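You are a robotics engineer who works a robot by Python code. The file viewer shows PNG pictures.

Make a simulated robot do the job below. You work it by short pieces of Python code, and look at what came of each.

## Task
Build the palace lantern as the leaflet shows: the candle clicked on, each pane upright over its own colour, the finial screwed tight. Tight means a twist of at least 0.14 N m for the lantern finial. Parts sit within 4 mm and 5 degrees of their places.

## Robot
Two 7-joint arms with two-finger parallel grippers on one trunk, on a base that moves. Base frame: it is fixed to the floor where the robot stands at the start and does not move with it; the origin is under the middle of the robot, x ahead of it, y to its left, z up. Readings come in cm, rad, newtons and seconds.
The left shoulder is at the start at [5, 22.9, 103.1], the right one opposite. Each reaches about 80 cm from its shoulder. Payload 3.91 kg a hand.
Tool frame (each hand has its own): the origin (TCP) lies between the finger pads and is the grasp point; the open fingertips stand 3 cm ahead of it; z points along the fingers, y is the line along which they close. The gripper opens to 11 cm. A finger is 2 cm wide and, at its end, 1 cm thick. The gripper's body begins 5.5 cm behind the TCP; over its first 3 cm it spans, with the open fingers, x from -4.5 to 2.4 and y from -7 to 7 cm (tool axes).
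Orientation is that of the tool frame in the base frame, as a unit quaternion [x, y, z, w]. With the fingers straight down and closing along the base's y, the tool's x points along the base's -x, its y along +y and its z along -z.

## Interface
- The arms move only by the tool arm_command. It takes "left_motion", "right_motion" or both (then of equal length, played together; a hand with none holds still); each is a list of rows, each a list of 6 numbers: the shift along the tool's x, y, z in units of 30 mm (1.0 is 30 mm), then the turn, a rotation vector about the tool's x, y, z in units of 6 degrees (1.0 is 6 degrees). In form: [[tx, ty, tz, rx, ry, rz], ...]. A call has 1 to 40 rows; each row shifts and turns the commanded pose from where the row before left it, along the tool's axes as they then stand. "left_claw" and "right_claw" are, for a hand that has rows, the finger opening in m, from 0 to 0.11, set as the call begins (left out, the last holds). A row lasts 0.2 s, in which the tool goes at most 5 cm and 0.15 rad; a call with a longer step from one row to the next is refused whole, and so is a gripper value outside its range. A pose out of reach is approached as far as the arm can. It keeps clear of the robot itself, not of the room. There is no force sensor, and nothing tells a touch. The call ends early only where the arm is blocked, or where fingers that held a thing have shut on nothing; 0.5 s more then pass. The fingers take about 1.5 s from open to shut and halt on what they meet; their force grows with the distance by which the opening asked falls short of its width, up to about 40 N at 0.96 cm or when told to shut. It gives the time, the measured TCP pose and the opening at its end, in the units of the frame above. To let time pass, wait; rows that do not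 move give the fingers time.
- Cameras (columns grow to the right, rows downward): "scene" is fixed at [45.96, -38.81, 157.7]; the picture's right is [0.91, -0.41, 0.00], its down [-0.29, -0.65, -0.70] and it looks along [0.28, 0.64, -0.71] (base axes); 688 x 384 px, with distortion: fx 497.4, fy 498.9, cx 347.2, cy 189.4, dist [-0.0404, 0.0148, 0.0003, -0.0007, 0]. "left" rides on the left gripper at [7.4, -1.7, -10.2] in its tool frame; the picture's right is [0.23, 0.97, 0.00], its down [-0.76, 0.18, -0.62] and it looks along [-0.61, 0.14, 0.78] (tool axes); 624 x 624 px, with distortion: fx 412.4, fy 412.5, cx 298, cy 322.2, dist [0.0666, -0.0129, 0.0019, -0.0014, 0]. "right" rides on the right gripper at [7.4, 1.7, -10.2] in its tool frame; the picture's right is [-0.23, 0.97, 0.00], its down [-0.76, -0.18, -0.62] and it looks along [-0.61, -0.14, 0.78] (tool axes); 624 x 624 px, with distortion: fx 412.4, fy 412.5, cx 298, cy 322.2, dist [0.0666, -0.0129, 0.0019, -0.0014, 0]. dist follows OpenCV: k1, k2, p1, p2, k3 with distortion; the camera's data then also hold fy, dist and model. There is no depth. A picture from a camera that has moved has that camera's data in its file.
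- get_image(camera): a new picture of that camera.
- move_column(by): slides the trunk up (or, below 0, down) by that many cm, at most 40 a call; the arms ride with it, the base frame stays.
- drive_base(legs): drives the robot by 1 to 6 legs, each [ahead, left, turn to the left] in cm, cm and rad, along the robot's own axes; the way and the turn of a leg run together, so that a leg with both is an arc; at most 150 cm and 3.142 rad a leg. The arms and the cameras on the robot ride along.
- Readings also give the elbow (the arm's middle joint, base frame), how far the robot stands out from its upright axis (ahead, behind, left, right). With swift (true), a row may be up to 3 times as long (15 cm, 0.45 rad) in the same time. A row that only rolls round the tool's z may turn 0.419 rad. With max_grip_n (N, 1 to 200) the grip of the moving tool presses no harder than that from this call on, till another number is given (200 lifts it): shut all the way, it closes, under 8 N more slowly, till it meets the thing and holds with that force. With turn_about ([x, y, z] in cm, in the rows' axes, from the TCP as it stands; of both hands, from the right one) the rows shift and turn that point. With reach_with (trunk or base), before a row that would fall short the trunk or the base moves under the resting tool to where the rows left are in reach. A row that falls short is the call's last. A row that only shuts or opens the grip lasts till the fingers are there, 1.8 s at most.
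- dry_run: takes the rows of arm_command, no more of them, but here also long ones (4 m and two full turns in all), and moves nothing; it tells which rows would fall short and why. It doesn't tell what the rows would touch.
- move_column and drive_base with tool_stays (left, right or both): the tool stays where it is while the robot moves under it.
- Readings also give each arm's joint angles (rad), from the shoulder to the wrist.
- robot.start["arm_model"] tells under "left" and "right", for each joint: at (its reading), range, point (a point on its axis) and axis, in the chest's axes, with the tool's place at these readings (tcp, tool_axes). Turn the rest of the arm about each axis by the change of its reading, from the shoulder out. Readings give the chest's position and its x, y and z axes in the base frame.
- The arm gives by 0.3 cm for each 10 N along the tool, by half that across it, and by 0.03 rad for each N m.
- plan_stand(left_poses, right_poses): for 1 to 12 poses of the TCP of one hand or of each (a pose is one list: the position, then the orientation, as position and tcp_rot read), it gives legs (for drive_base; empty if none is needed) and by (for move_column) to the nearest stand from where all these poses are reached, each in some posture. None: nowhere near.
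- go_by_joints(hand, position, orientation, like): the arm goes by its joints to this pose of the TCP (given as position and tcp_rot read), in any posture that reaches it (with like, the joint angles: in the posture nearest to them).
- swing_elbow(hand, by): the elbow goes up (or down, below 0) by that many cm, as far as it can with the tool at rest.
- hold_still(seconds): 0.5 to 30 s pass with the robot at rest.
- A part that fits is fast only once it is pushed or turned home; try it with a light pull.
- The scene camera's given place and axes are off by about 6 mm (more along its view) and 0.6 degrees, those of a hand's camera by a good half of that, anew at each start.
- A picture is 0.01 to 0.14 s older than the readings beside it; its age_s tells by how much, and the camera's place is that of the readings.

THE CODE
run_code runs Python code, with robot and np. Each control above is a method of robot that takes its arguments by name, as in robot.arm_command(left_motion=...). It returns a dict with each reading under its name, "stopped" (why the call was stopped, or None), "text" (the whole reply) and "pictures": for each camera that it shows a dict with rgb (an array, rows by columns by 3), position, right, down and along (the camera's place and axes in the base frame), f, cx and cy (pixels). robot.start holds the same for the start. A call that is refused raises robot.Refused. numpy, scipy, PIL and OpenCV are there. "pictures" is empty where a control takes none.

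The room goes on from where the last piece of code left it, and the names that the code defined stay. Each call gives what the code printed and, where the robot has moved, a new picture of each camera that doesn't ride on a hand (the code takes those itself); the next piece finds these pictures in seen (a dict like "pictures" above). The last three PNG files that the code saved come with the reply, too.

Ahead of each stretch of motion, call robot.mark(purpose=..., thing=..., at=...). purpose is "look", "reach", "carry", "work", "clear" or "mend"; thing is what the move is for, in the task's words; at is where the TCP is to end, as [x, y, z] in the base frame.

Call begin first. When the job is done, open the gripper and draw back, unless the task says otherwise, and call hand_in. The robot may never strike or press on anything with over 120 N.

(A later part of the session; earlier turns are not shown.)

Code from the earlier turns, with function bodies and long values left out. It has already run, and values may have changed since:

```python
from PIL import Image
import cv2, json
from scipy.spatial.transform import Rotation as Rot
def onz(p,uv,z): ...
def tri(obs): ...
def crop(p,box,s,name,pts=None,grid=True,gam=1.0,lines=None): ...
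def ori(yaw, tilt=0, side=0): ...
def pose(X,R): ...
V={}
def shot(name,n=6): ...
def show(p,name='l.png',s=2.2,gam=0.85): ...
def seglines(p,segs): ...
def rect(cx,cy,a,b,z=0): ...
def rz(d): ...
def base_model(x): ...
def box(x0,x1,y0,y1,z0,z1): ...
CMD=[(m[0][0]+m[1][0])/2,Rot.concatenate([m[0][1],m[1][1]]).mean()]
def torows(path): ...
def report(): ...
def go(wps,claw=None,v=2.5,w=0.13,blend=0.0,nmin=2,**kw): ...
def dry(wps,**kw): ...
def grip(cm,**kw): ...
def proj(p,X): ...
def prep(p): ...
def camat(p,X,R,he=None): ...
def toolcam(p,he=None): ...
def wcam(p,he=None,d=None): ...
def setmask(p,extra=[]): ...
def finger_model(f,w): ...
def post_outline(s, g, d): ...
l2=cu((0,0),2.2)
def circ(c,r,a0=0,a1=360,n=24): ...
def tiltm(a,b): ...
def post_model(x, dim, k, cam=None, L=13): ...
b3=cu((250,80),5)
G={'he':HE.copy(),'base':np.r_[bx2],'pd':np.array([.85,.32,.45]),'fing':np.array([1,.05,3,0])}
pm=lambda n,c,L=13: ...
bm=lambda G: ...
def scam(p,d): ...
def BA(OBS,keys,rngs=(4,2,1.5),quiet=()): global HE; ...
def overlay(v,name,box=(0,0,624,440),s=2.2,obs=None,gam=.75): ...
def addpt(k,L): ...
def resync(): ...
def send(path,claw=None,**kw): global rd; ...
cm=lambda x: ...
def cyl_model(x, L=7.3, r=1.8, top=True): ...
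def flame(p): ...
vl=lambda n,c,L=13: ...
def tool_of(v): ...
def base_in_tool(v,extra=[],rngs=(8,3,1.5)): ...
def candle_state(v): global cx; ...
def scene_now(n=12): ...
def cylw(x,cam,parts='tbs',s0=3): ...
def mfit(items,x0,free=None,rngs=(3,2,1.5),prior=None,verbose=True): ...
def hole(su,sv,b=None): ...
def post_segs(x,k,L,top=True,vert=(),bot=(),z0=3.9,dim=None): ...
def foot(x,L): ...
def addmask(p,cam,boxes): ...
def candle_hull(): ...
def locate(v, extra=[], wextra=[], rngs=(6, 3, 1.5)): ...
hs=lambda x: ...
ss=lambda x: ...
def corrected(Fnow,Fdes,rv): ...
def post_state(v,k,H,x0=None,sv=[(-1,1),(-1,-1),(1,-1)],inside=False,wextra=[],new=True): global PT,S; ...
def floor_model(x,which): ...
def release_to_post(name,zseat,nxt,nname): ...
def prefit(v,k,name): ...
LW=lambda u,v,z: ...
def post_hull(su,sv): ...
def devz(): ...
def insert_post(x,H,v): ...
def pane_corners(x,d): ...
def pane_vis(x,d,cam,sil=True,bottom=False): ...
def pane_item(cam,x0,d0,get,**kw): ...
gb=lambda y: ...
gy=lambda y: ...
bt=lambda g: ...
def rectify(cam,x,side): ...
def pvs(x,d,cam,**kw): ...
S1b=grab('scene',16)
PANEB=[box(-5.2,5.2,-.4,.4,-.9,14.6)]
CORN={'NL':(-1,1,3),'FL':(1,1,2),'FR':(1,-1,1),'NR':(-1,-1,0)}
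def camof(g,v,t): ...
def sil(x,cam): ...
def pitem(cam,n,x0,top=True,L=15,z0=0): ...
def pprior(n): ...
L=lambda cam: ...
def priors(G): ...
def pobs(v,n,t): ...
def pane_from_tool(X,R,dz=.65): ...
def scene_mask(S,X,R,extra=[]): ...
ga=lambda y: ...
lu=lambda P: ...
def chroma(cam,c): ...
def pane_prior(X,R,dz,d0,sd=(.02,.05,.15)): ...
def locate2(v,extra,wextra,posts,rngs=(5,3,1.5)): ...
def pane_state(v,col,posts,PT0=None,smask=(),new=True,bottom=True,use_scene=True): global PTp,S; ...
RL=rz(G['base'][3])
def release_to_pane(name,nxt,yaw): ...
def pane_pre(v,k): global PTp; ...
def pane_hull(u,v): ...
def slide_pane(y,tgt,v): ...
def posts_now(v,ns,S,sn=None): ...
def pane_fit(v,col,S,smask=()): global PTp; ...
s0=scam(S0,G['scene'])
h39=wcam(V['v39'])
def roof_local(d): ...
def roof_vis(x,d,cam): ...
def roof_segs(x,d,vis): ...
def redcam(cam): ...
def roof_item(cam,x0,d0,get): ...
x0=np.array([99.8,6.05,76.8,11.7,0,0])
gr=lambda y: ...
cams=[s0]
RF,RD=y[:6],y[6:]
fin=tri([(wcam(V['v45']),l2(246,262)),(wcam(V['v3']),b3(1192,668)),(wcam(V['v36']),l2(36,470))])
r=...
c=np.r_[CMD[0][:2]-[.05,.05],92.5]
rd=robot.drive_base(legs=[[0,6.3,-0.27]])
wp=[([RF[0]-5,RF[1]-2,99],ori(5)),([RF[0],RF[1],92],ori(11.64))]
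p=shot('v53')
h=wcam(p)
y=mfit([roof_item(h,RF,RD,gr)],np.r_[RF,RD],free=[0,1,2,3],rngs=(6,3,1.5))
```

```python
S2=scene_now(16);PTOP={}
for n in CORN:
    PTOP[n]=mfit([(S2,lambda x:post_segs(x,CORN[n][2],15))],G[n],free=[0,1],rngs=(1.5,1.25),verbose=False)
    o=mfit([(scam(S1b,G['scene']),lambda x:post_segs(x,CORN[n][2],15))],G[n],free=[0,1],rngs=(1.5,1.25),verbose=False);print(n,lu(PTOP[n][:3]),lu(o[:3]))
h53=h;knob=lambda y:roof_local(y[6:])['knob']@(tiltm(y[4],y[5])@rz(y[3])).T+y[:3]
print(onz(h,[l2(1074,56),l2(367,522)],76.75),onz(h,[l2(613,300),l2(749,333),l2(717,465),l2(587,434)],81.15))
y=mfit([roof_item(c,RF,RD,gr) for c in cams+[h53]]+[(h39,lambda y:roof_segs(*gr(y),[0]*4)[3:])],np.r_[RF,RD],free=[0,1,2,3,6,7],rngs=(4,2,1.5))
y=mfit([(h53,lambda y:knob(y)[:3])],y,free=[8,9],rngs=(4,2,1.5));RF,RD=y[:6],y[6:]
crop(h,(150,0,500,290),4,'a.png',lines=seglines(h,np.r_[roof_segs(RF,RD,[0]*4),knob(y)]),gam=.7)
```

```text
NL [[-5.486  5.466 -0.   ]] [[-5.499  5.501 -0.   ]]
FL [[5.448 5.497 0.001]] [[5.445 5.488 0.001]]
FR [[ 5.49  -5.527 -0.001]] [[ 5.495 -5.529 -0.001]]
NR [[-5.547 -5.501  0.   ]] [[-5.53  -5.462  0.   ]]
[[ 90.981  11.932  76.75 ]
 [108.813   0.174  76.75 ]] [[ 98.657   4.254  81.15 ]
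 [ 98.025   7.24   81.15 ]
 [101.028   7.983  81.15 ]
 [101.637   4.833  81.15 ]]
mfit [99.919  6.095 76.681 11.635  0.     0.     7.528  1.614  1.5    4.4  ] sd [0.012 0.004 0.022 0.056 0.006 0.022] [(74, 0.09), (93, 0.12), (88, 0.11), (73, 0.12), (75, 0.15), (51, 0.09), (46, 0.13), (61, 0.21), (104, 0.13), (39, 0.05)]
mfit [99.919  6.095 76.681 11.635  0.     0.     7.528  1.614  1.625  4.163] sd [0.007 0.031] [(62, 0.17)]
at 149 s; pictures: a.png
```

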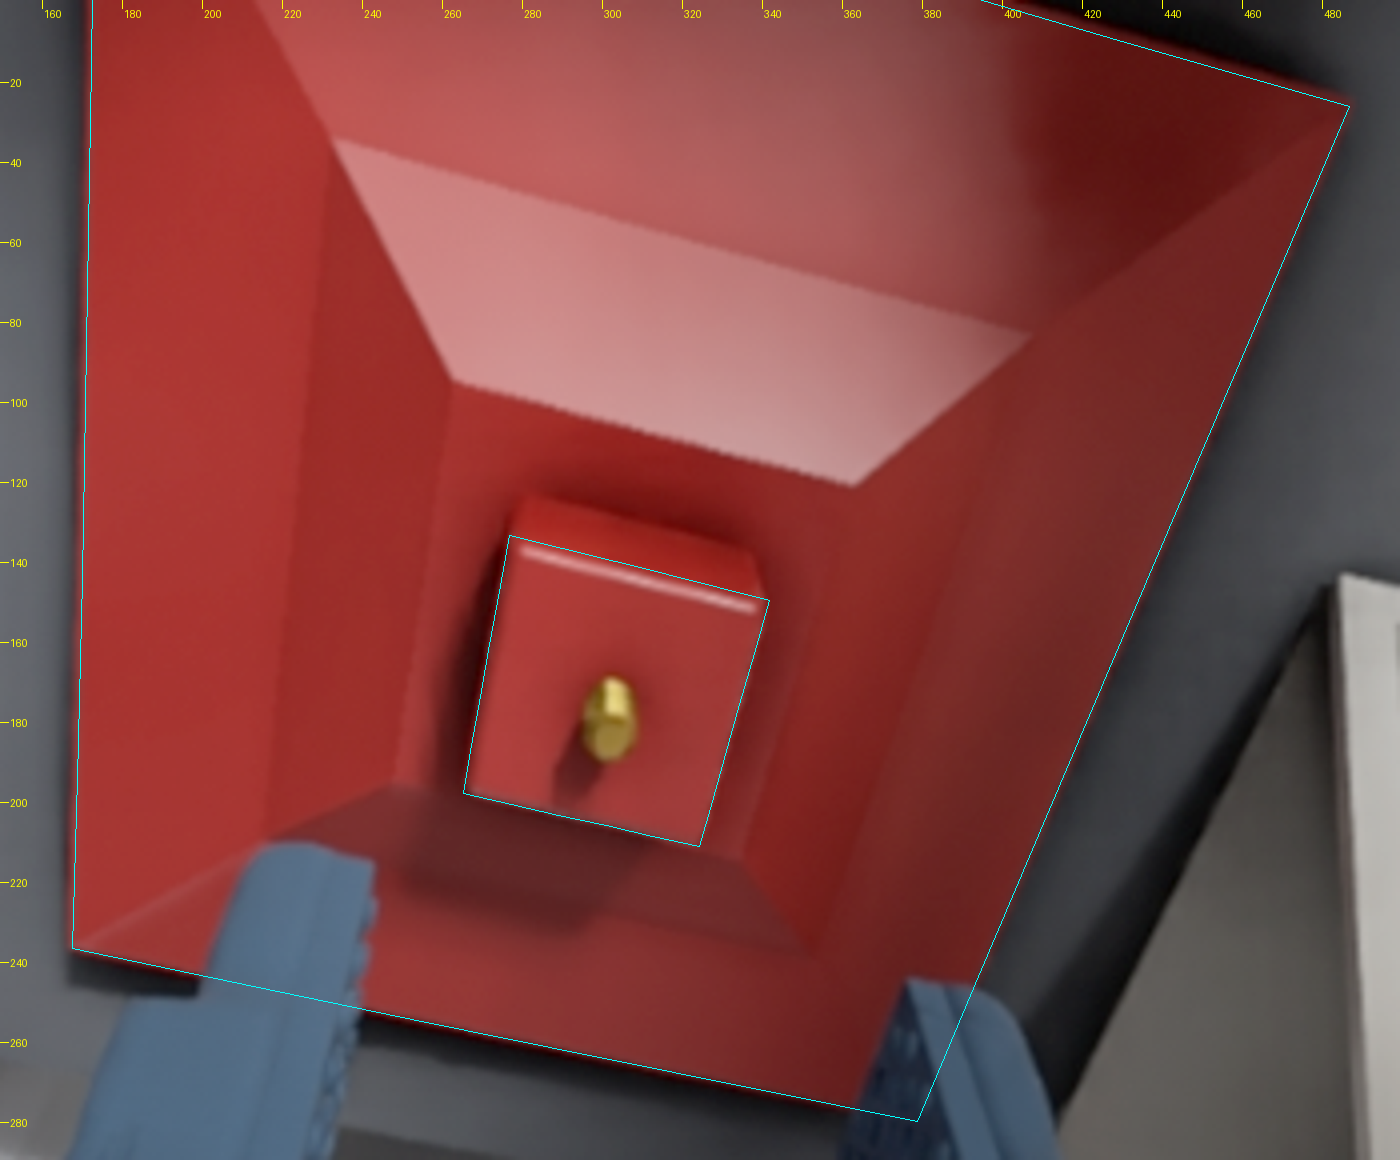

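```python
cn=RF[:3]+rz(RF[3])@[-1.6,-1.6,0];zs=np.arange(1,4,.05);print('knob foot z',RF[2]+zs[np.argmin([np.linalg.norm(proj(h,cn+[0,0,d])[0]-[281.5,122.8]) for d in zs])])
go([([99.86,6.0,82.3],ori(11.7))],v=2.3)
p=shot('v54');show(p);setmask(p);h=wcam(p);print(rd['left_elbow'])
y=mfit([roof_item(h,RF,RD,gr),roof_item(h53,RF,RD,gr),(h,knob),(h53,lambda y:knob(y)[:3])],np.r_[RF,RD],free=[0,1,2,3,6,8,9],rngs=(6,3,1.5));X,R=tool_of('v54');print(X,R.T@(y[:3]-X))
```

```text
knob foot z 78.68107172504733
t 150.3 stop None cmd [99.86  6.   82.3 ] w 4.58 q [-0.995, 2.194, 0.216, 0.927, 2.417, -1.171, 0.564] chest z 103.09
   dev cm [-0.01  0.11 -0.14] [-0.14 -0.04 -0.07] [ 0.09  0.09 -0.09]  mrad [-2.  -0.2 -5.9] [-2.1  3.  -3.3] [-1.5 -0.2 -4.1]
[73.16, 14.8, 111.68]
mfit [99.895  6.047 76.649 11.589  0.     0.     7.578  1.614  1.578  4.424] sd [0.01  0.005 0.03  0.048 0.013 0.004 0.018] [(122, 0.09), (80, 0.19), (77, 0.08), (54, 0.39)]
[99.822  6.039 82.206] [-0.082  0.002  5.557]
at 150 s; pictures: scene, l.png
```

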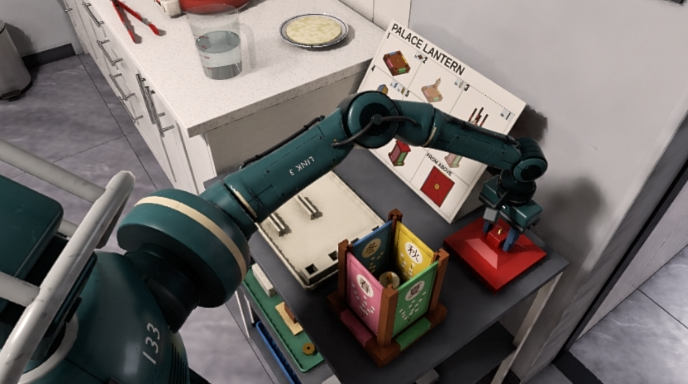

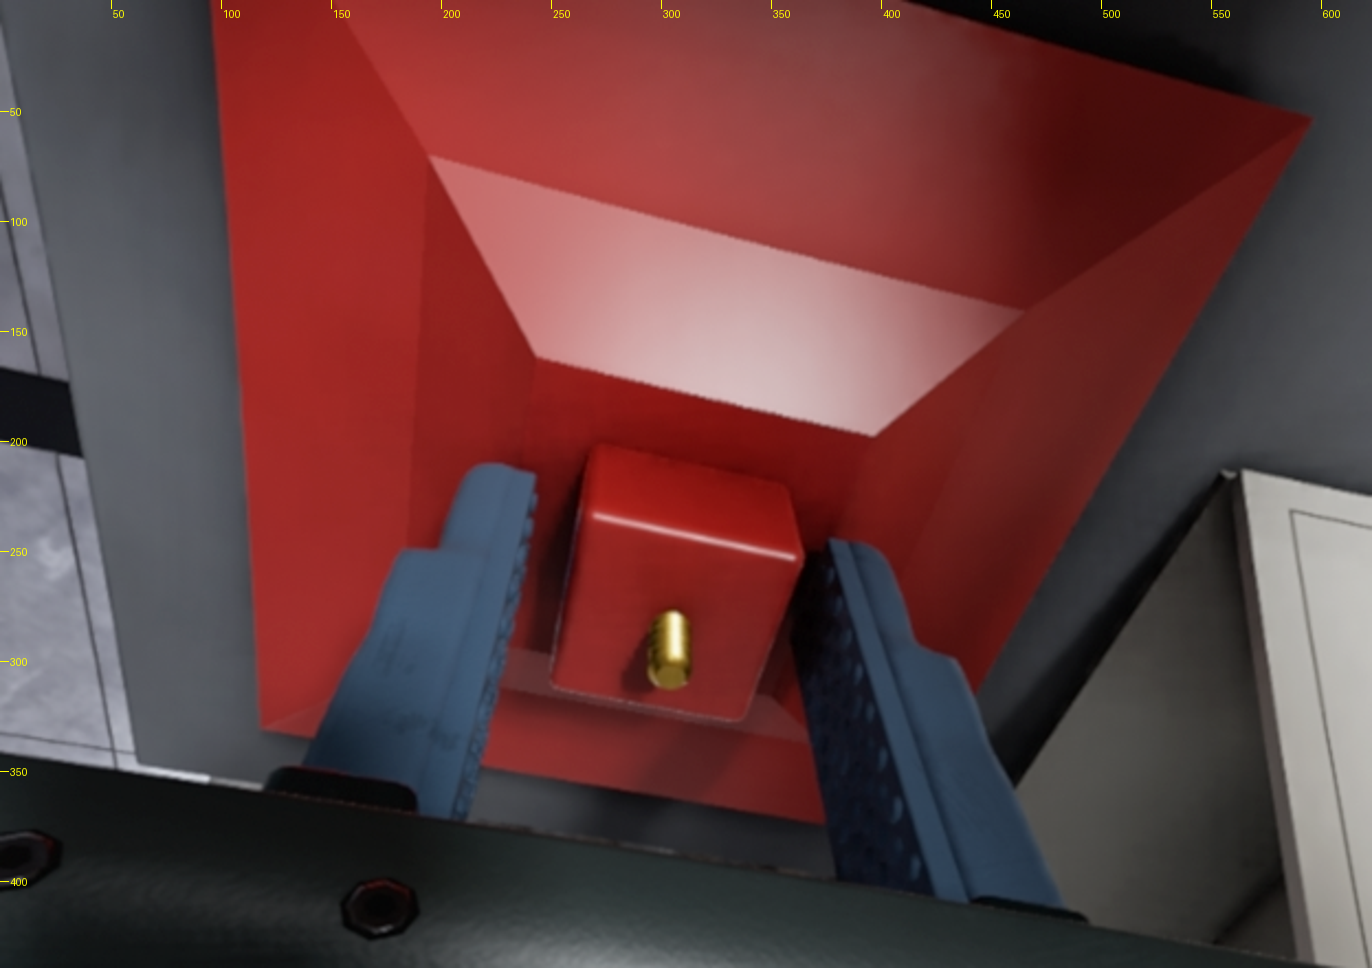

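```python
RF,RD=y[:6],y[6:]
def roof_tool(y): # pose in the tool frame: centre of the rim's top, small rotation
    M=cv2.Rodrigues(np.array(y[3:6]))[0]@np.diag([-1,1,-1.]);r=roof_local(RD);return r['top']@M.T+y[:3],r['knob']@M.T+y[:3],M
def roof_in_hand(v,y0):
    p=V[v];setmask(p);t=toolcam(p);t['mask']=p['mask']
    return mfit([(chroma(t,[160,35,35]),lambda y:roof_tool(y)[0]),(t,lambda y:roof_tool(y)[1][[1,3]])],y0,rngs=(6,3,1.5))
r54=roof_in_hand('v54',[-.08,0,5.55,0,0,0])
send([(CMD[0]-[0,0,.22],CMD[1])]*5,claw=0)
shot('v55');r55=roof_in_hand('v55',r54-[0,0,.2,0,0,0])
T=LW(0,0,100.3);robot.mark(purpose='carry',thing='roof',at=T.round(2).tolist())
go([(CMD[0]+[-.3,-.1,3],None)],v=1.0)
shot('v56');r56=roof_in_hand('v56',r55)
if np.abs(r56-r55)[:3].max()<.15:
    go([(LW(18.5,-2,103.5),ori(14.0)),(LW(.5,0,103.7),ori(14.66)),(LW(-.05,0,102.5),None)],v=2.2,blend=.9)
    p=shot('v57');r57=roof_in_hand('v57',r56);show(p)
```

```text
mfit [-0.212 -0.013  5.557 -0.007 -0.007 -0.004] sd [0.007 0.015 0.01  0.004 0.001 0.001] [(127, 0.12), (56, 0.09)]
t 151.4 stop None cmd [99.86  6.   82.08] w 3.15 q [-1.0, 2.192, 0.218, 0.929, 2.417, -1.168, 0.564] chest z 103.09
   dev cm [-0.06  0.    0.07] [-0.24 -0.07  0.01] [ 0.02  0.11 -0.13]  mrad [-2.2  1.8 -5.9] [-1.6  1.3 -3.7] [-1.5  2.5 -4.5]
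mfit [-0.227 -0.105  5.435 -0.036 -0.003 -0.002] sd [0.008 0.035 0.015 0.01  0.002 0.001] [(124, 0.11), (48, 0.31)]
t 152.9 stop None cmd [99.56  5.9  85.08] w 3.15 q [-0.911, 2.196, 0.199, 0.948, 2.389, -1.223, 0.583] chest z 103.09
   dev cm [ 0.05  0.1  -0.05] [0.05 0.05 0.06] [ 0.19  0.06 -0.07]  mrad [-2.2  1.8 -5.9] [-1.3  3.2 -4. ] [-1.2 -0.3 -4.5]
mfit [-0.158  0.035  5.388  0.007  0.006  0.   ] sd [0.011 0.025 0.017 0.007 0.001 0.001] [(113, 0.17), (45, 0.07)]
t 157.3 stop None cmd [ 72.6    2.32 102.5 ] w 3.15 q [0.286, 2.297, -0.093, 2.058, 2.3, -1.463, 1.356] chest z 103.09
   dev cm [ 0.01  0.05 -0.07] [-0.03 -0.01  0.01] [ 0.05  0.09 -0.18]  mrad [ 0.3 -2.  -1.2] [ 0.1 -0.8  0.1] [ 1.6 -0.4 -0.2]
mfit [-0.169  0.028  5.391  0.003  0.005 -0.002] sd [0.008 0.022 0.014 0.006 0.001 0.001] [(126, 0.14), (37, 0.08)]
at 157 s; pictures: scene, l.png
```

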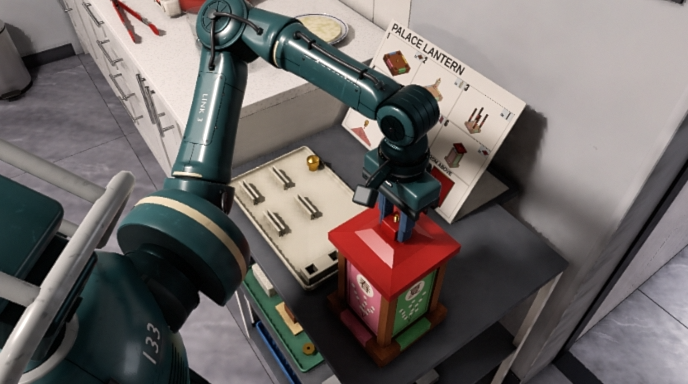

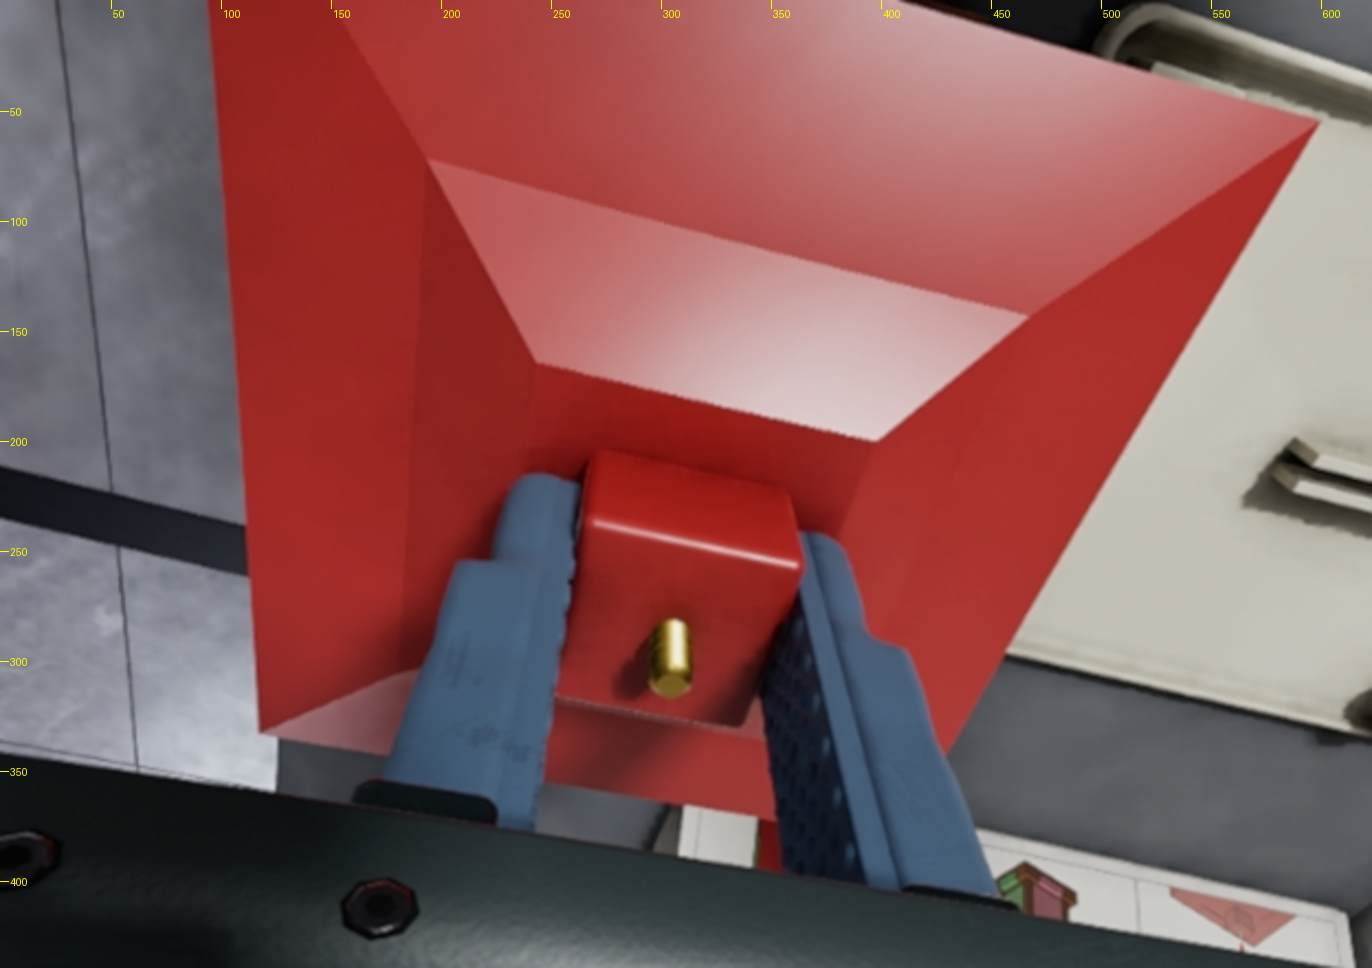

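```python
def roof_world(v,S,free=[0,1,2,3,4,5],rt=None):
    rt=r57 if rt is None else rt
    p=V[v];setmask(p);h=wcam(p);X,R=tool_of(v);scene_mask(S,X,R,[box(-1.1,1.1,-3.6,3.6,-5.5,3)@R.T+X])
    M=R@roof_tool(rt)[2];x0=np.r_[X+R@rt[:3],np.degrees(np.arctan2(M[1,0],M[0,0])),-M[1,2],M[0,2]]
    print('by arm ',lu(x0[:3])[0],x0[3:])
    ys=mfit([roof_item(S,x0,RD,gr)],np.r_[x0,RD],free=[0,1,3,6],rngs=(2,1.5));print('by scene',lu(ys[:3])[0],ys[3:6])
    y=mfit([roof_item(S,x0,RD,gr)]*2+[roof_item(h,x0,RD,gr),(h,lambda y:knob(y)[[1,3]])],np.r_[x0,RD],free=free,rngs=(2,1.5));print('joint  ',lu(y[:3])[0],y[3:6])
    crop(S,(320,190,470,320),9,'a.png',gam=.7,lines=seglines(S,roof_segs(y[:6],y[6:],roof_vis(y,RD,S))));return y
S=scene_now(16);y=roof_world('v57',S);y=roof_world('v57',S,[0,1,2,3,4,5,6,7])
mfit([roof_item(s0,RF,RD,gr)],np.r_[RF,RD],free=[0,1,3,6],rngs=(2,1.5))
t=toolcam(V['v57']);crop(t,(80,0,624,400),2.5,'b.png',lines=seglines(t,np.r_[roof_tool(r57)[0],roof_tool(r57)[1]])+seglines(wcam(V['v57']),base_model(G['base'])),gam=.7)
```

```text
by arm  [0.138 0.064 2.434] [14.736 -0.004  0.003]
mfit [72.683  2.494 97.041 14.883 -0.004  0.003  7.523  1.614  1.578  4.424] sd [0.024 0.024 0.269 0.017] [(74, 0.11)]
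by scene [0.071 0.152 2.434] [14.883 -0.004  0.003]
mfit [72.731  2.478 97.08  14.7   -0.02  -0.002  7.578  1.614  1.578  4.424] sd [0.01  0.01  0.009 0.06  0.003 0.002] [(73, 0.25), (73, 0.25), (125, 0.15), (37, 0.18)]
joint   [0.115 0.124 2.473] [14.7   -0.02  -0.002]
by arm  [0.138 0.064 2.434] [14.736 -0.004  0.003]
mfit [72.683  2.494 97.041 14.883 -0.004  0.003  7.523  1.614  1.578  4.424] sd [0.024 0.024 0.269 0.017] [(74, 0.11)]
by scene [0.071 0.152 2.434] [14.883 -0.004  0.003]
mfit [72.577  2.314 97.467 14.764 -0.001  0.002  7.37   2.041  1.578  4.424] sd [0.026 0.025 0.063 0.058 0.004 0.001 0.032 0.084] [(71, 0.11), (71, 0.11), (126, 0.12), (28, 0.03)]
joint   [-0.076  0.005  2.86 ] [14.764 -0.001  0.002]
mfit [100.103   6.001  76.649  11.719   0.      0.      7.652   1.614   1.578   4.424] sd [0.04  0.046 0.355 0.035] [(66, 0.07)]
at 157 s; pictures: a.png, b.png
```

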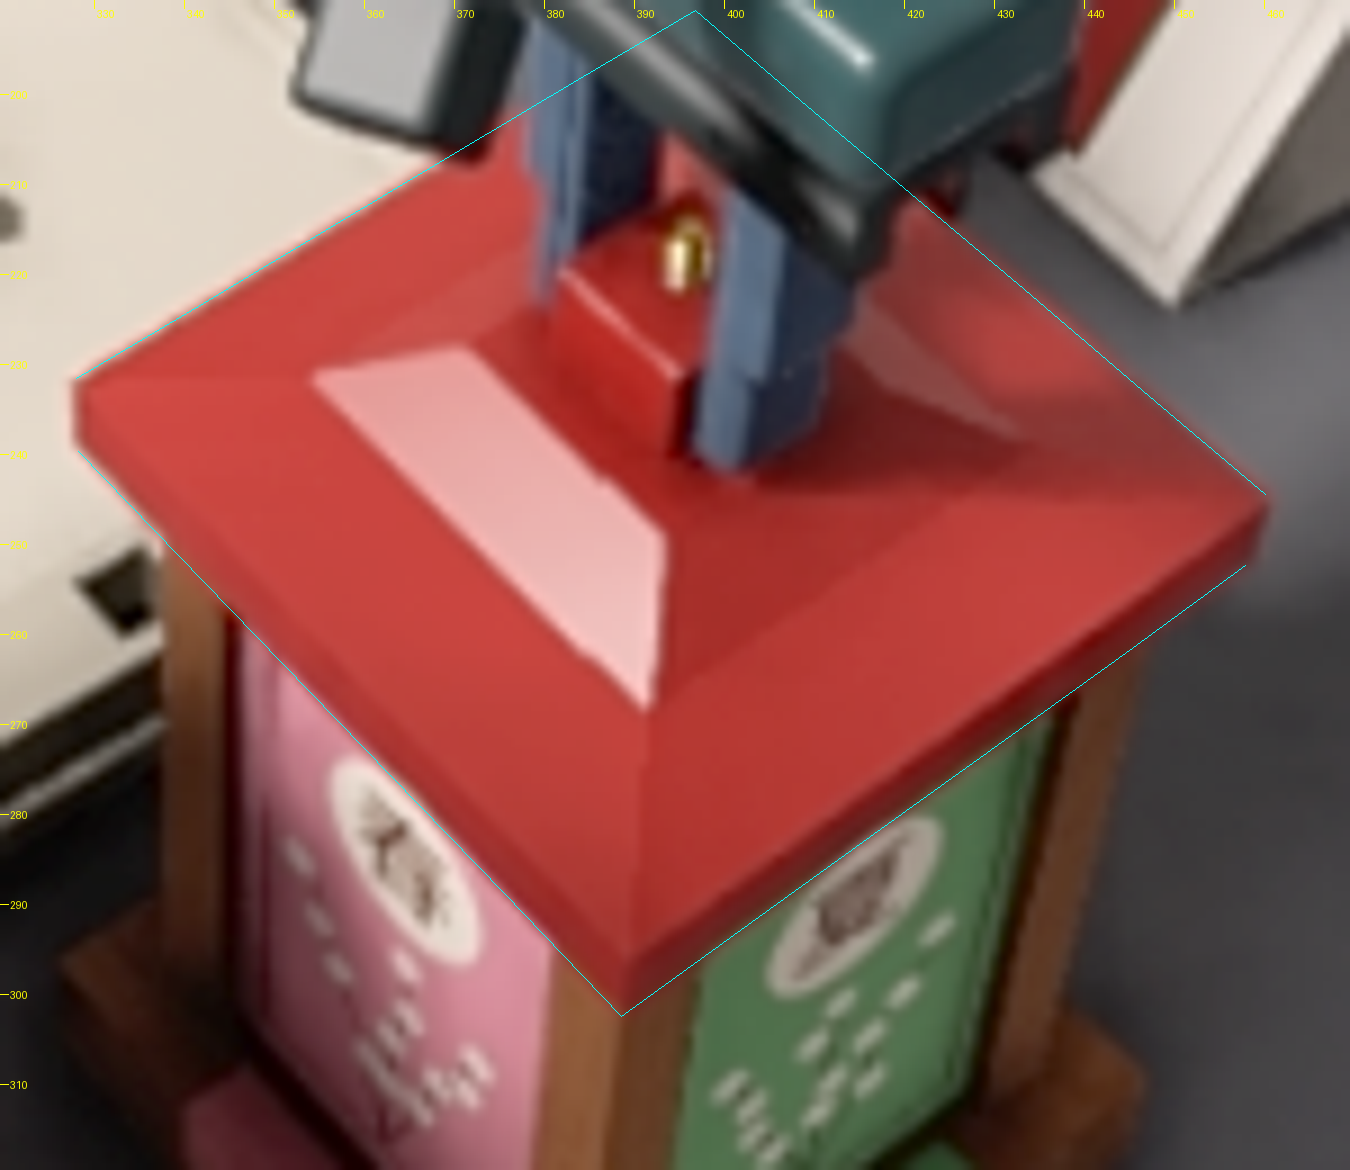

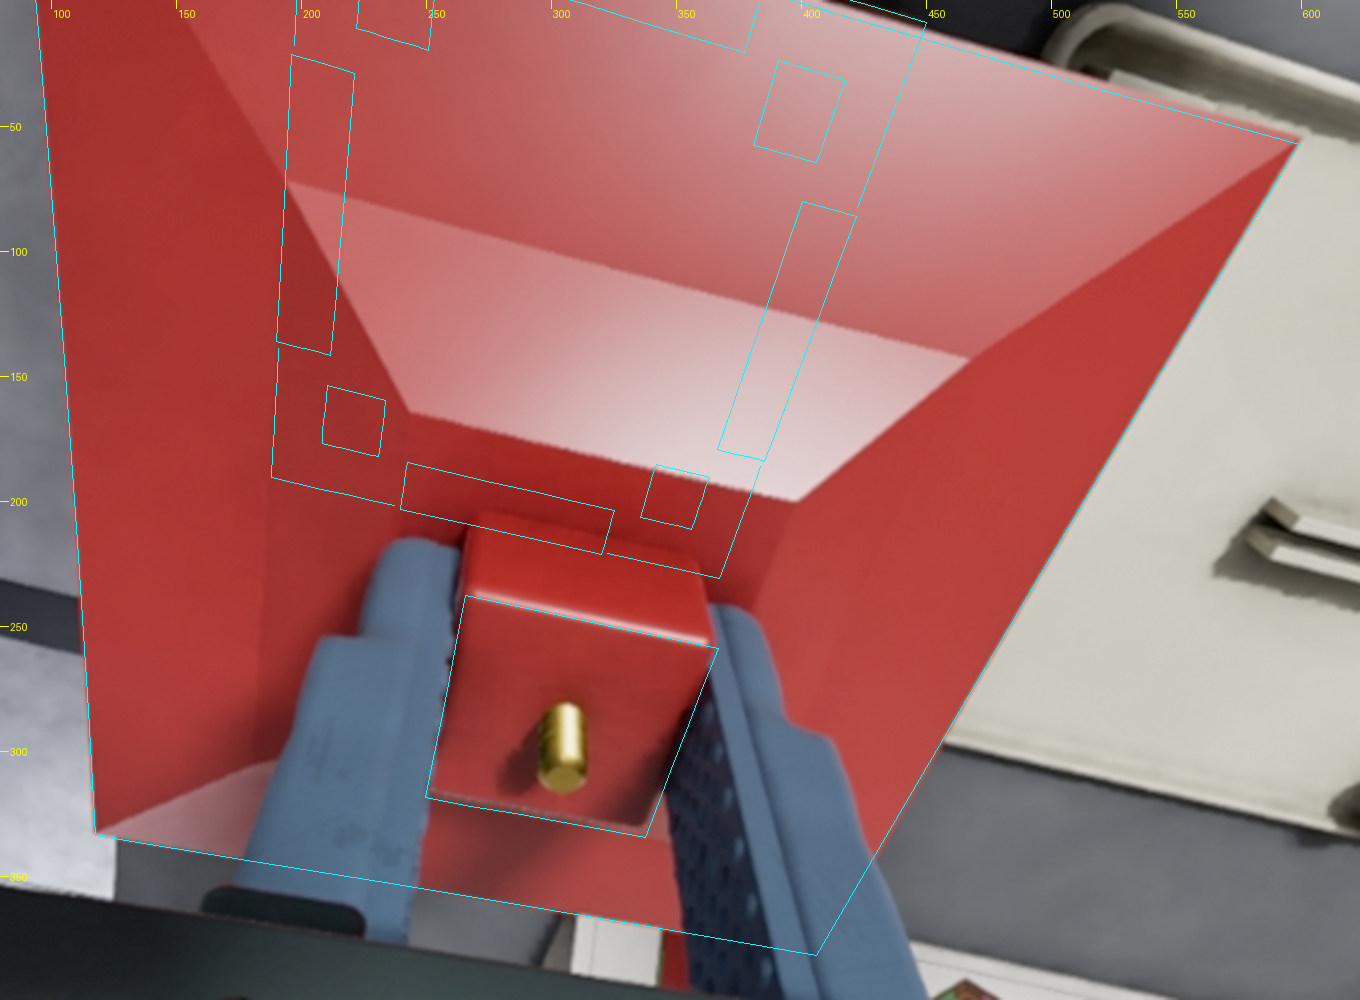

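```python
RD=np.array([7.5,1.6,1.6,4.3])
p=V['v57'];t=toolcam(p);t['mask']=p['mask']
def rt2(y):
    M=cv2.Rodrigues(np.array(y[3:6]))[0]@np.diag([-1,1,-1.]);r=roof_local([7.5,1.6,y[6],y[7]]);return r['top']@M.T+y[:3],r['knob']@M.T+y[:3]
r=mfit([(t,lambda y:rt2(y)[0]),(t,lambda y:rt2(y)[1][[1]])],np.r_[-.06,.02,5.25,0,0,0,1.6,4.3],free=[0,1,2,3,4,5,7],rngs=(4,2,1.5));r57=r[:6];RD[3]=r[7]
y=roof_world('v57',S,[0,1,2,3])
h=wcam(p);crop(h,(390,0,470,35),16,'b.png',lines=seglines(t,rt2(r)[0])+seglines(h,base_model(G['base'])),gam=.5)
# static landmarks shared with the located view v39 / v46
crop(p,(520,170,624,260),8,'c.png')
```

```text
mfit [-0.018  0.003  5.213  0.001 -0.003 -0.003  1.6    4.335] sd [0.004 0.023 0.013 0.007 0.001 0.001 0.02 ] [(149, 0.08), (19, 0.13)]
by arm  [-0.013  0.04   2.612] [14.795  0.    -0.004]
mfit [72.605  2.369 97.219 14.761  0.    -0.004  7.492  1.6    1.6    4.335] sd [0.023 0.025 0.255 0.018] [(75, 0.12)]
by scene [-0.035  0.051  2.612] [14.761  0.    -0.004]
mfit [72.628  2.365 97.214 14.785  0.    -0.004  7.5    1.6    1.6    4.335] sd [0.003 0.003 0.004 0.044] [(75, 0.15), (75, 0.15), (145, 0.07), (19, 0.13)]
joint   [-0.014  0.041  2.607] [14.785  0.    -0.004]
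at 157 s; pictures: a.png, b.png, c.png
```

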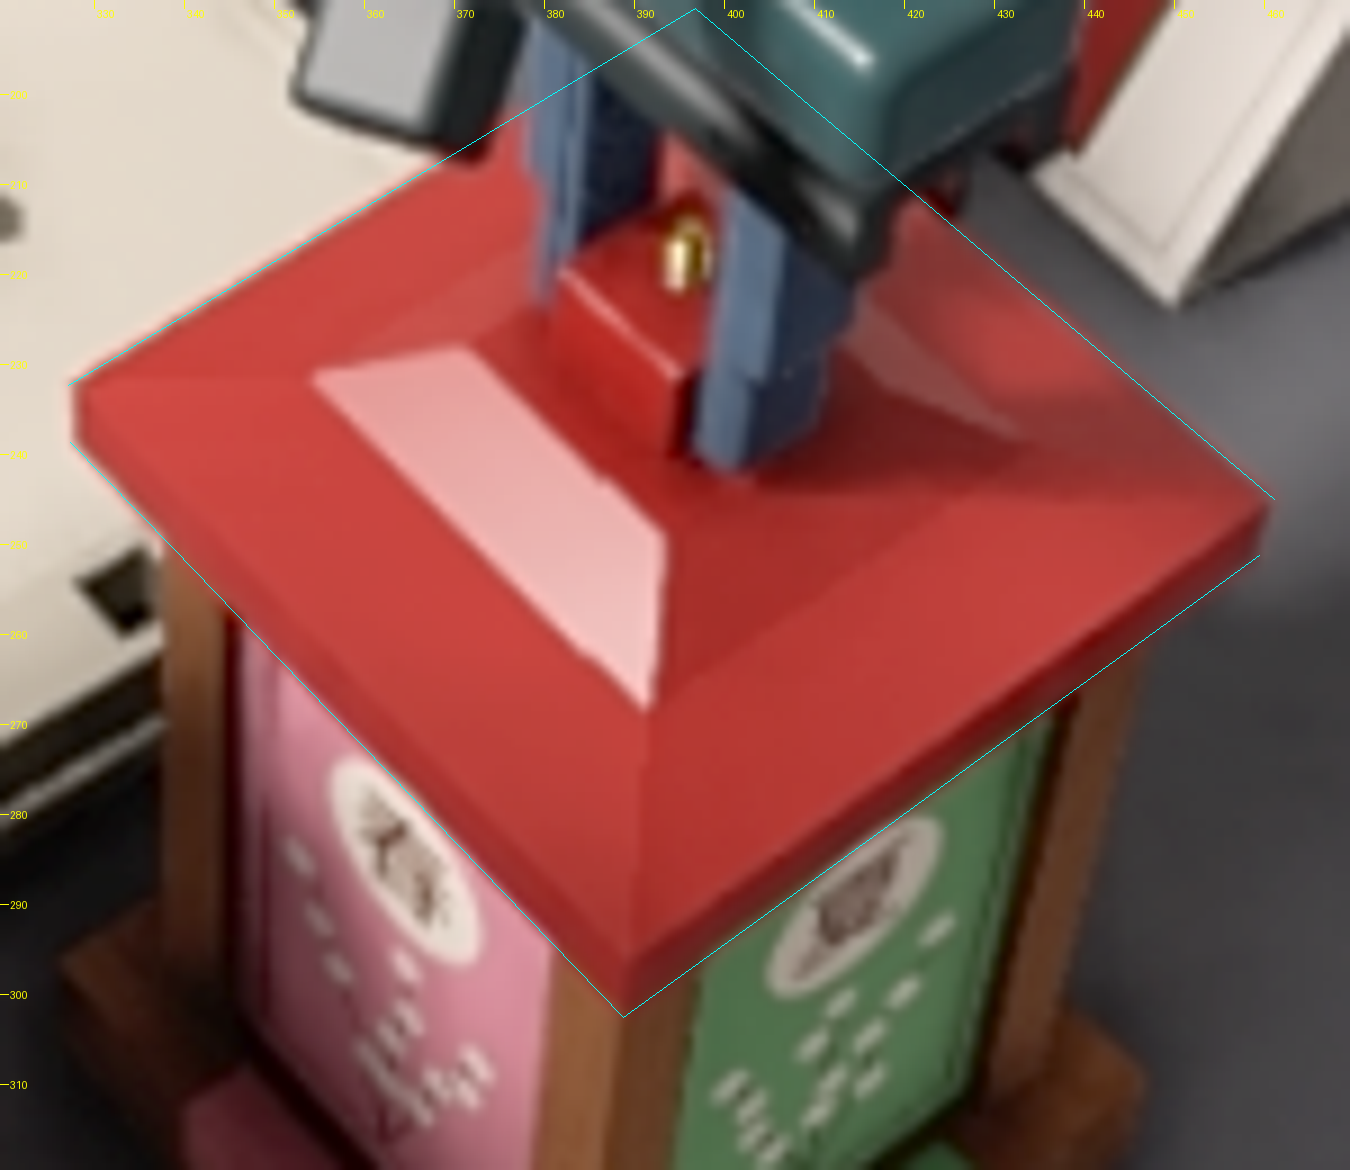

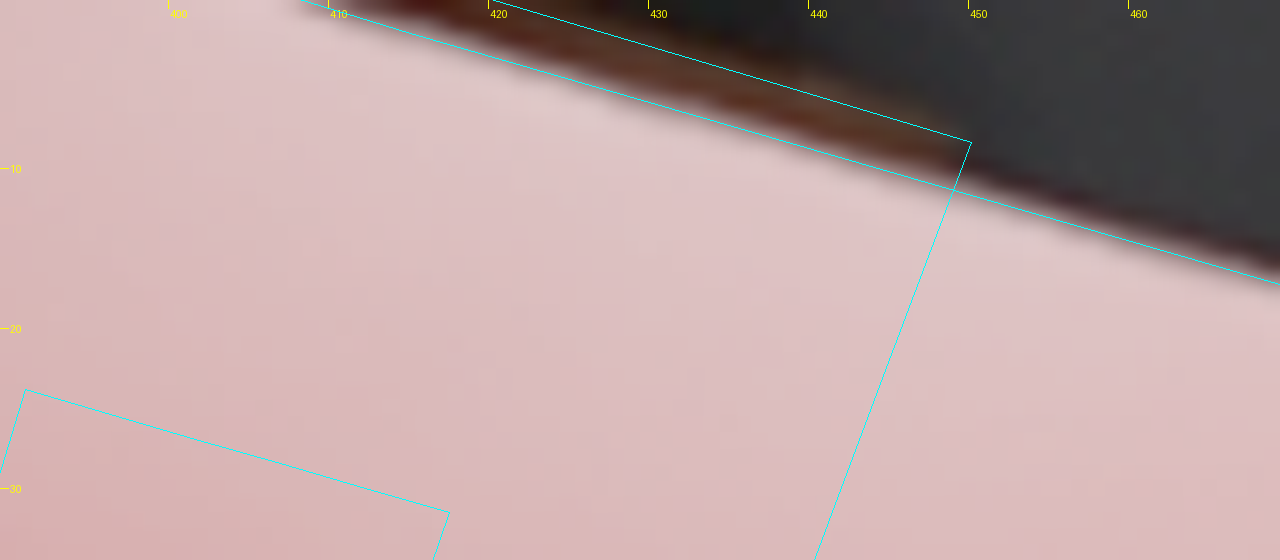

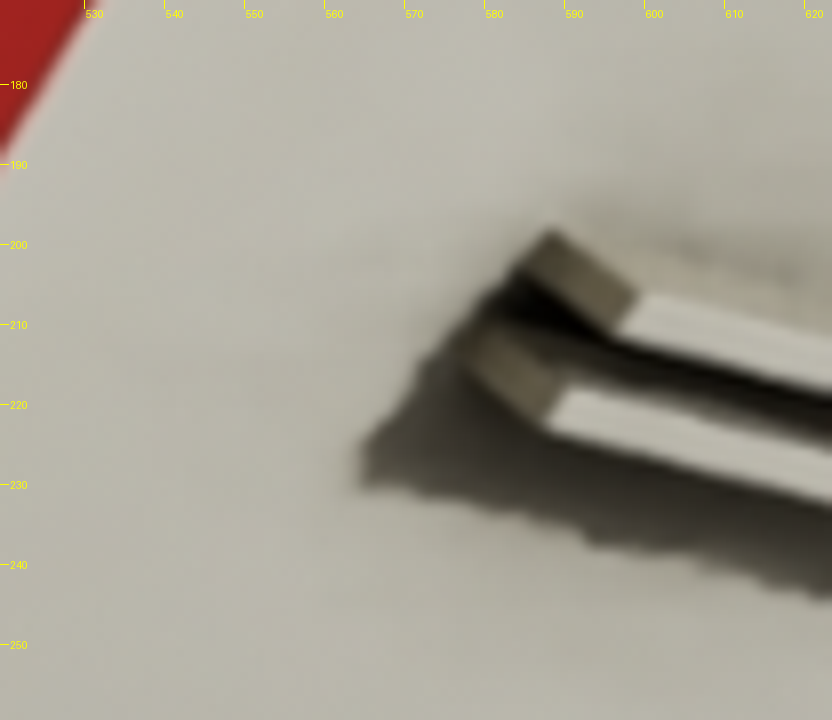

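```python
c=CMD[0]+RL@[0,-.045,0]
go([(c-[0,0,.7],Rot.from_euler('z',-.08,degrees=True)*CMD[1]),(c-[0,0,1.5],None)],v=.35)
if devz()<.17:
    go([(c-[0,0,2.6],None)],v=.35)
p=shot('v58');S=scene_now(12);y=roof_world('v58',S,[0,1,2,3]);show(p)
```

```text
t 158.9 stop None cmd [ 72.62   2.27 101.  ] w 3.15 q [0.279, 2.279, -0.117, 2.086, 2.269, -1.426, 1.37] chest z 103.09
   dev cm [-0.05  0.14 -0.03] [-0.05 -0.02 -0.14] [ 0.12  0.08 -0.21]  mrad [ 0.3 -2.   0.2] [ 0.5 -1.1  1. ] [ 0.2 -0.8  0.3]
t 160.1 stop None cmd [72.62  2.27 99.9 ] w 3.15 q [0.276, 2.272, -0.126, 2.091, 2.26, -1.415, 1.372] chest z 103.11
   dev cm [-0.03  0.1   0.64] [-0.03  0.02  0.62] [0.14 0.08 0.49]  mrad [-2.  -0.3  0.2] [-1.4  2.  -0.4] [-1.9 -0.   0.9]
by arm  [-0.002  0.001  0.669] [14.744 -0.002 -0.002]
mfit [72.65   2.304 95.276 14.739 -0.002 -0.002  7.488  1.6    1.6    4.335] sd [0.026 0.024 0.289 0.017] [(67, 0.07)]
by scene [-0.009 -0.023  0.669] [14.739 -0.002 -0.002]
mfit [72.65   2.328 95.27  14.761 -0.002 -0.002  7.5    1.6    1.6    4.335] sd [0.003 0.003 0.004 0.043] [(67, 0.13), (67, 0.13), (147, 0.08), (21, 0.18)]
joint   [-0.003  0.     0.663] [14.761 -0.002 -0.002]
at 160 s; pictures: scene, a.png, l.png
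```

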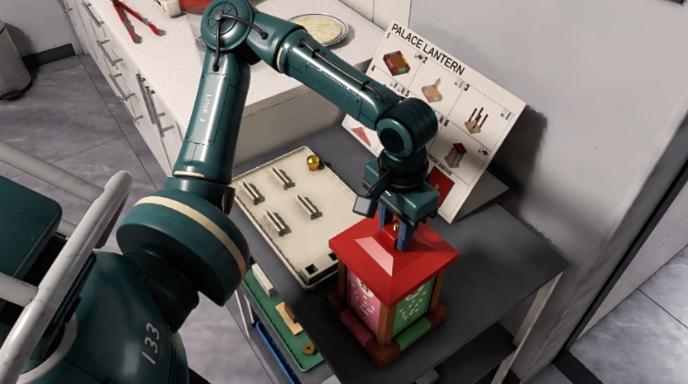

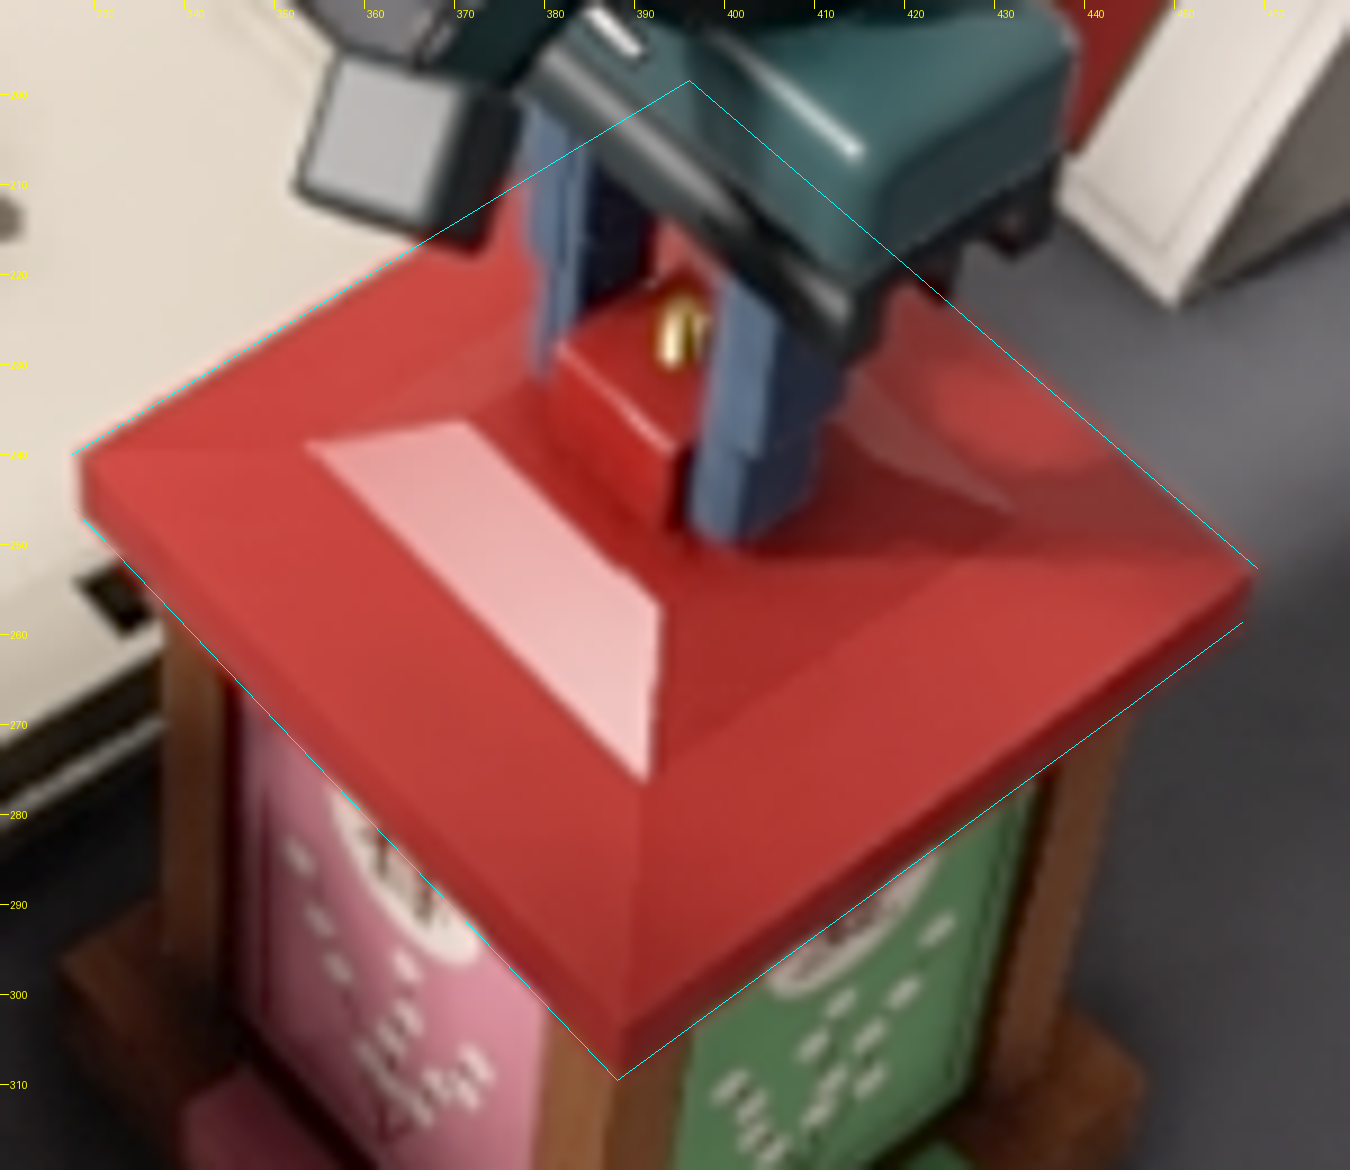

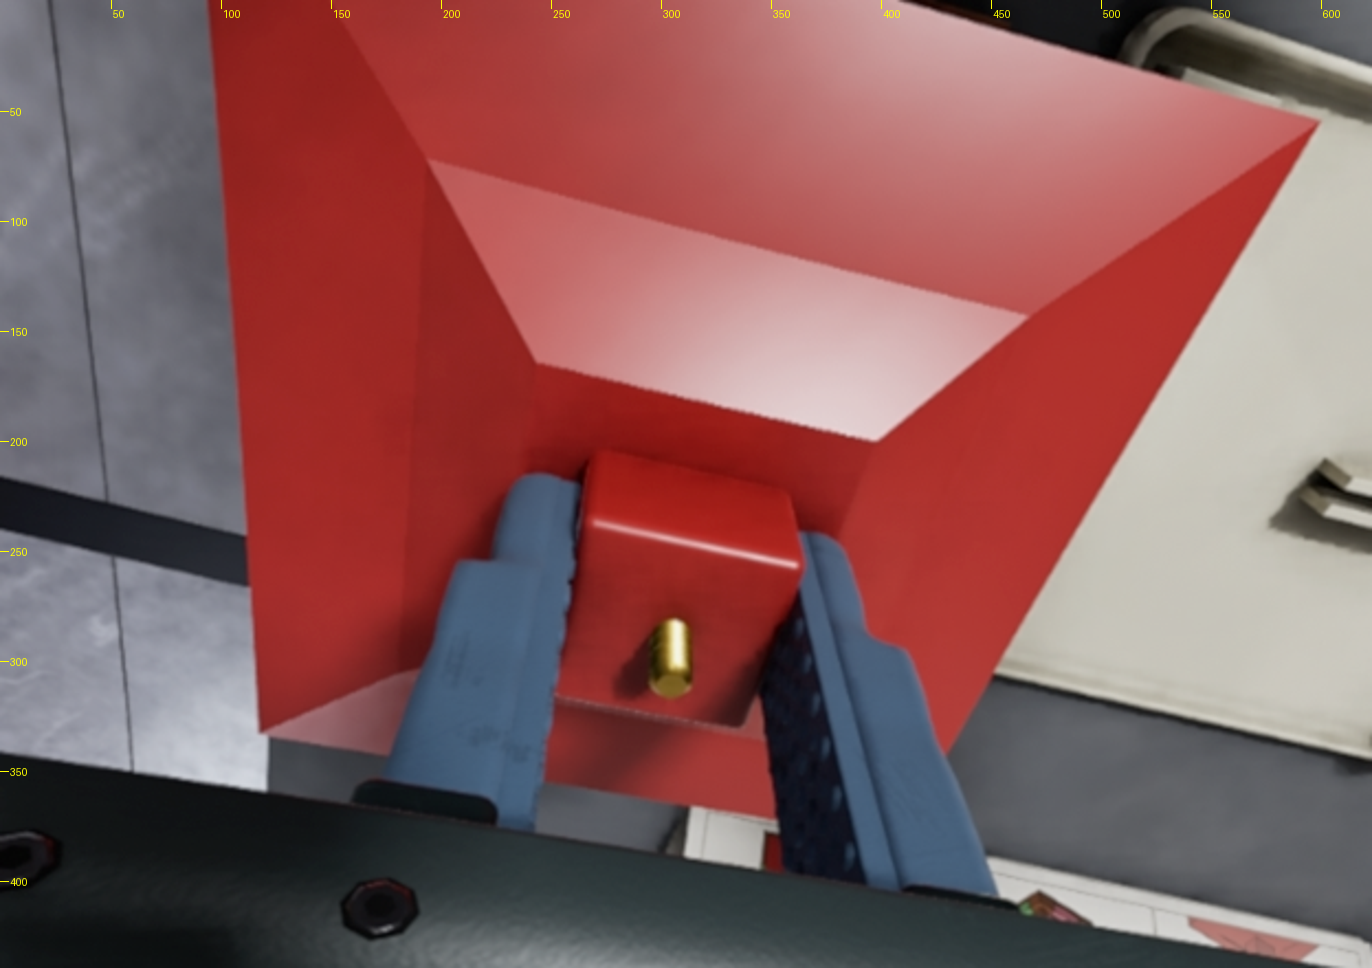

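```python
def shift(a,b,box_=(560,185,622,245)):
    x0,y0,x1,y1=box_;A=cv2.cvtColor(V[a]['rgb'],cv2.COLOR_RGB2GRAY).astype(np.float32)[y0:y1,x0:x1];B_=cv2.cvtColor(V[b]['rgb'],cv2.COLOR_RGB2GRAY).astype(np.float32)[y0:y1,x0:x1]
    w=np.eye(2,3,dtype=np.float32);cv2.findTransformECC(A,B_,w,cv2.MOTION_TRANSLATION,(3,200,1e-6));return w[:,2]
robot.mark(purpose='work',thing='roof',at=LW(0,0,100.45).round(2).tolist())
go([([c[0],c[1],99.5],None)],v=.3)
shot('v59');print('px shift (6.7 px per cm)',shift('v58','v59'))
go([([c[0],c[1],100.72],None)],v=.4)
shot('v60');print(shift('v58','v60'))
```

```text
t 160.7 stop None cmd [72.62  2.27 99.5 ] w 3.15 q [0.274, 2.271, -0.124, 2.091, 2.258, -1.414, 1.374] chest z 103.2
   dev cm [-0.04  0.06  1.04] [-0.04 -0.03  1.01] [-0.02 -0.    0.99]  mrad [-1.7 -2.2  0.2] [-1.1  0.5  0.2] [-2.  -2.2  1.1]
px shift (6.7 px per cm) [0.239 0.215]
t 162.0 stop None cmd [ 72.62   2.27 100.72] w 3.15 q [0.276, 2.274, -0.119, 2.089, 2.262, -1.422, 1.374] chest z 103.12
   dev cm [ 0.    0.1  -0.15] [ 0.04  0.05 -0.07] [ 0.04  0.   -0.15]  mrad [ 0.3 -2.   0.2] [ 1.8 -1.   1. ] [ 0.9 -0.8  0.8]
[-1.313 -1.935]
at 162 s; pictures: scene
```

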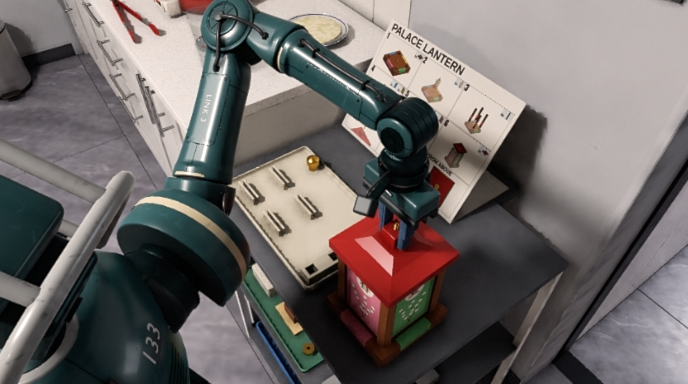

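```python
F0=np.array([74.0,44.3,77.5]);ims=[]
for v in('v2','v7','v36','v39','v42','v49','v45','v6'):
    h=wcam(V[v]);q=proj(h,F0)[0].round();crop(h,(q[0]-45,q[1]-45,q[0]+45,q[1]+45),4,'t.png',gam=.65,grid=False,lines=seglines(h,[(F0-[0,0,1.9],F0+[0,0,2.5])]));ims.append(np.array(Image.open('t.png')))
Image.fromarray(np.vstack([np.hstack(ims[:4]),np.hstack(ims[4:])])).save('a.png')
import os;os.remove('t.png')
crop(V['v39'],(450,345,540,425),12,'b.png');Image.open('b.png').rotate(180).save('b.png')
S=scene_now(12);crop(S,(298,148,328,178),24,'c.png',gam=.8)
```

```text
at 162 s; pictures: a.png, b.png, c.png
```

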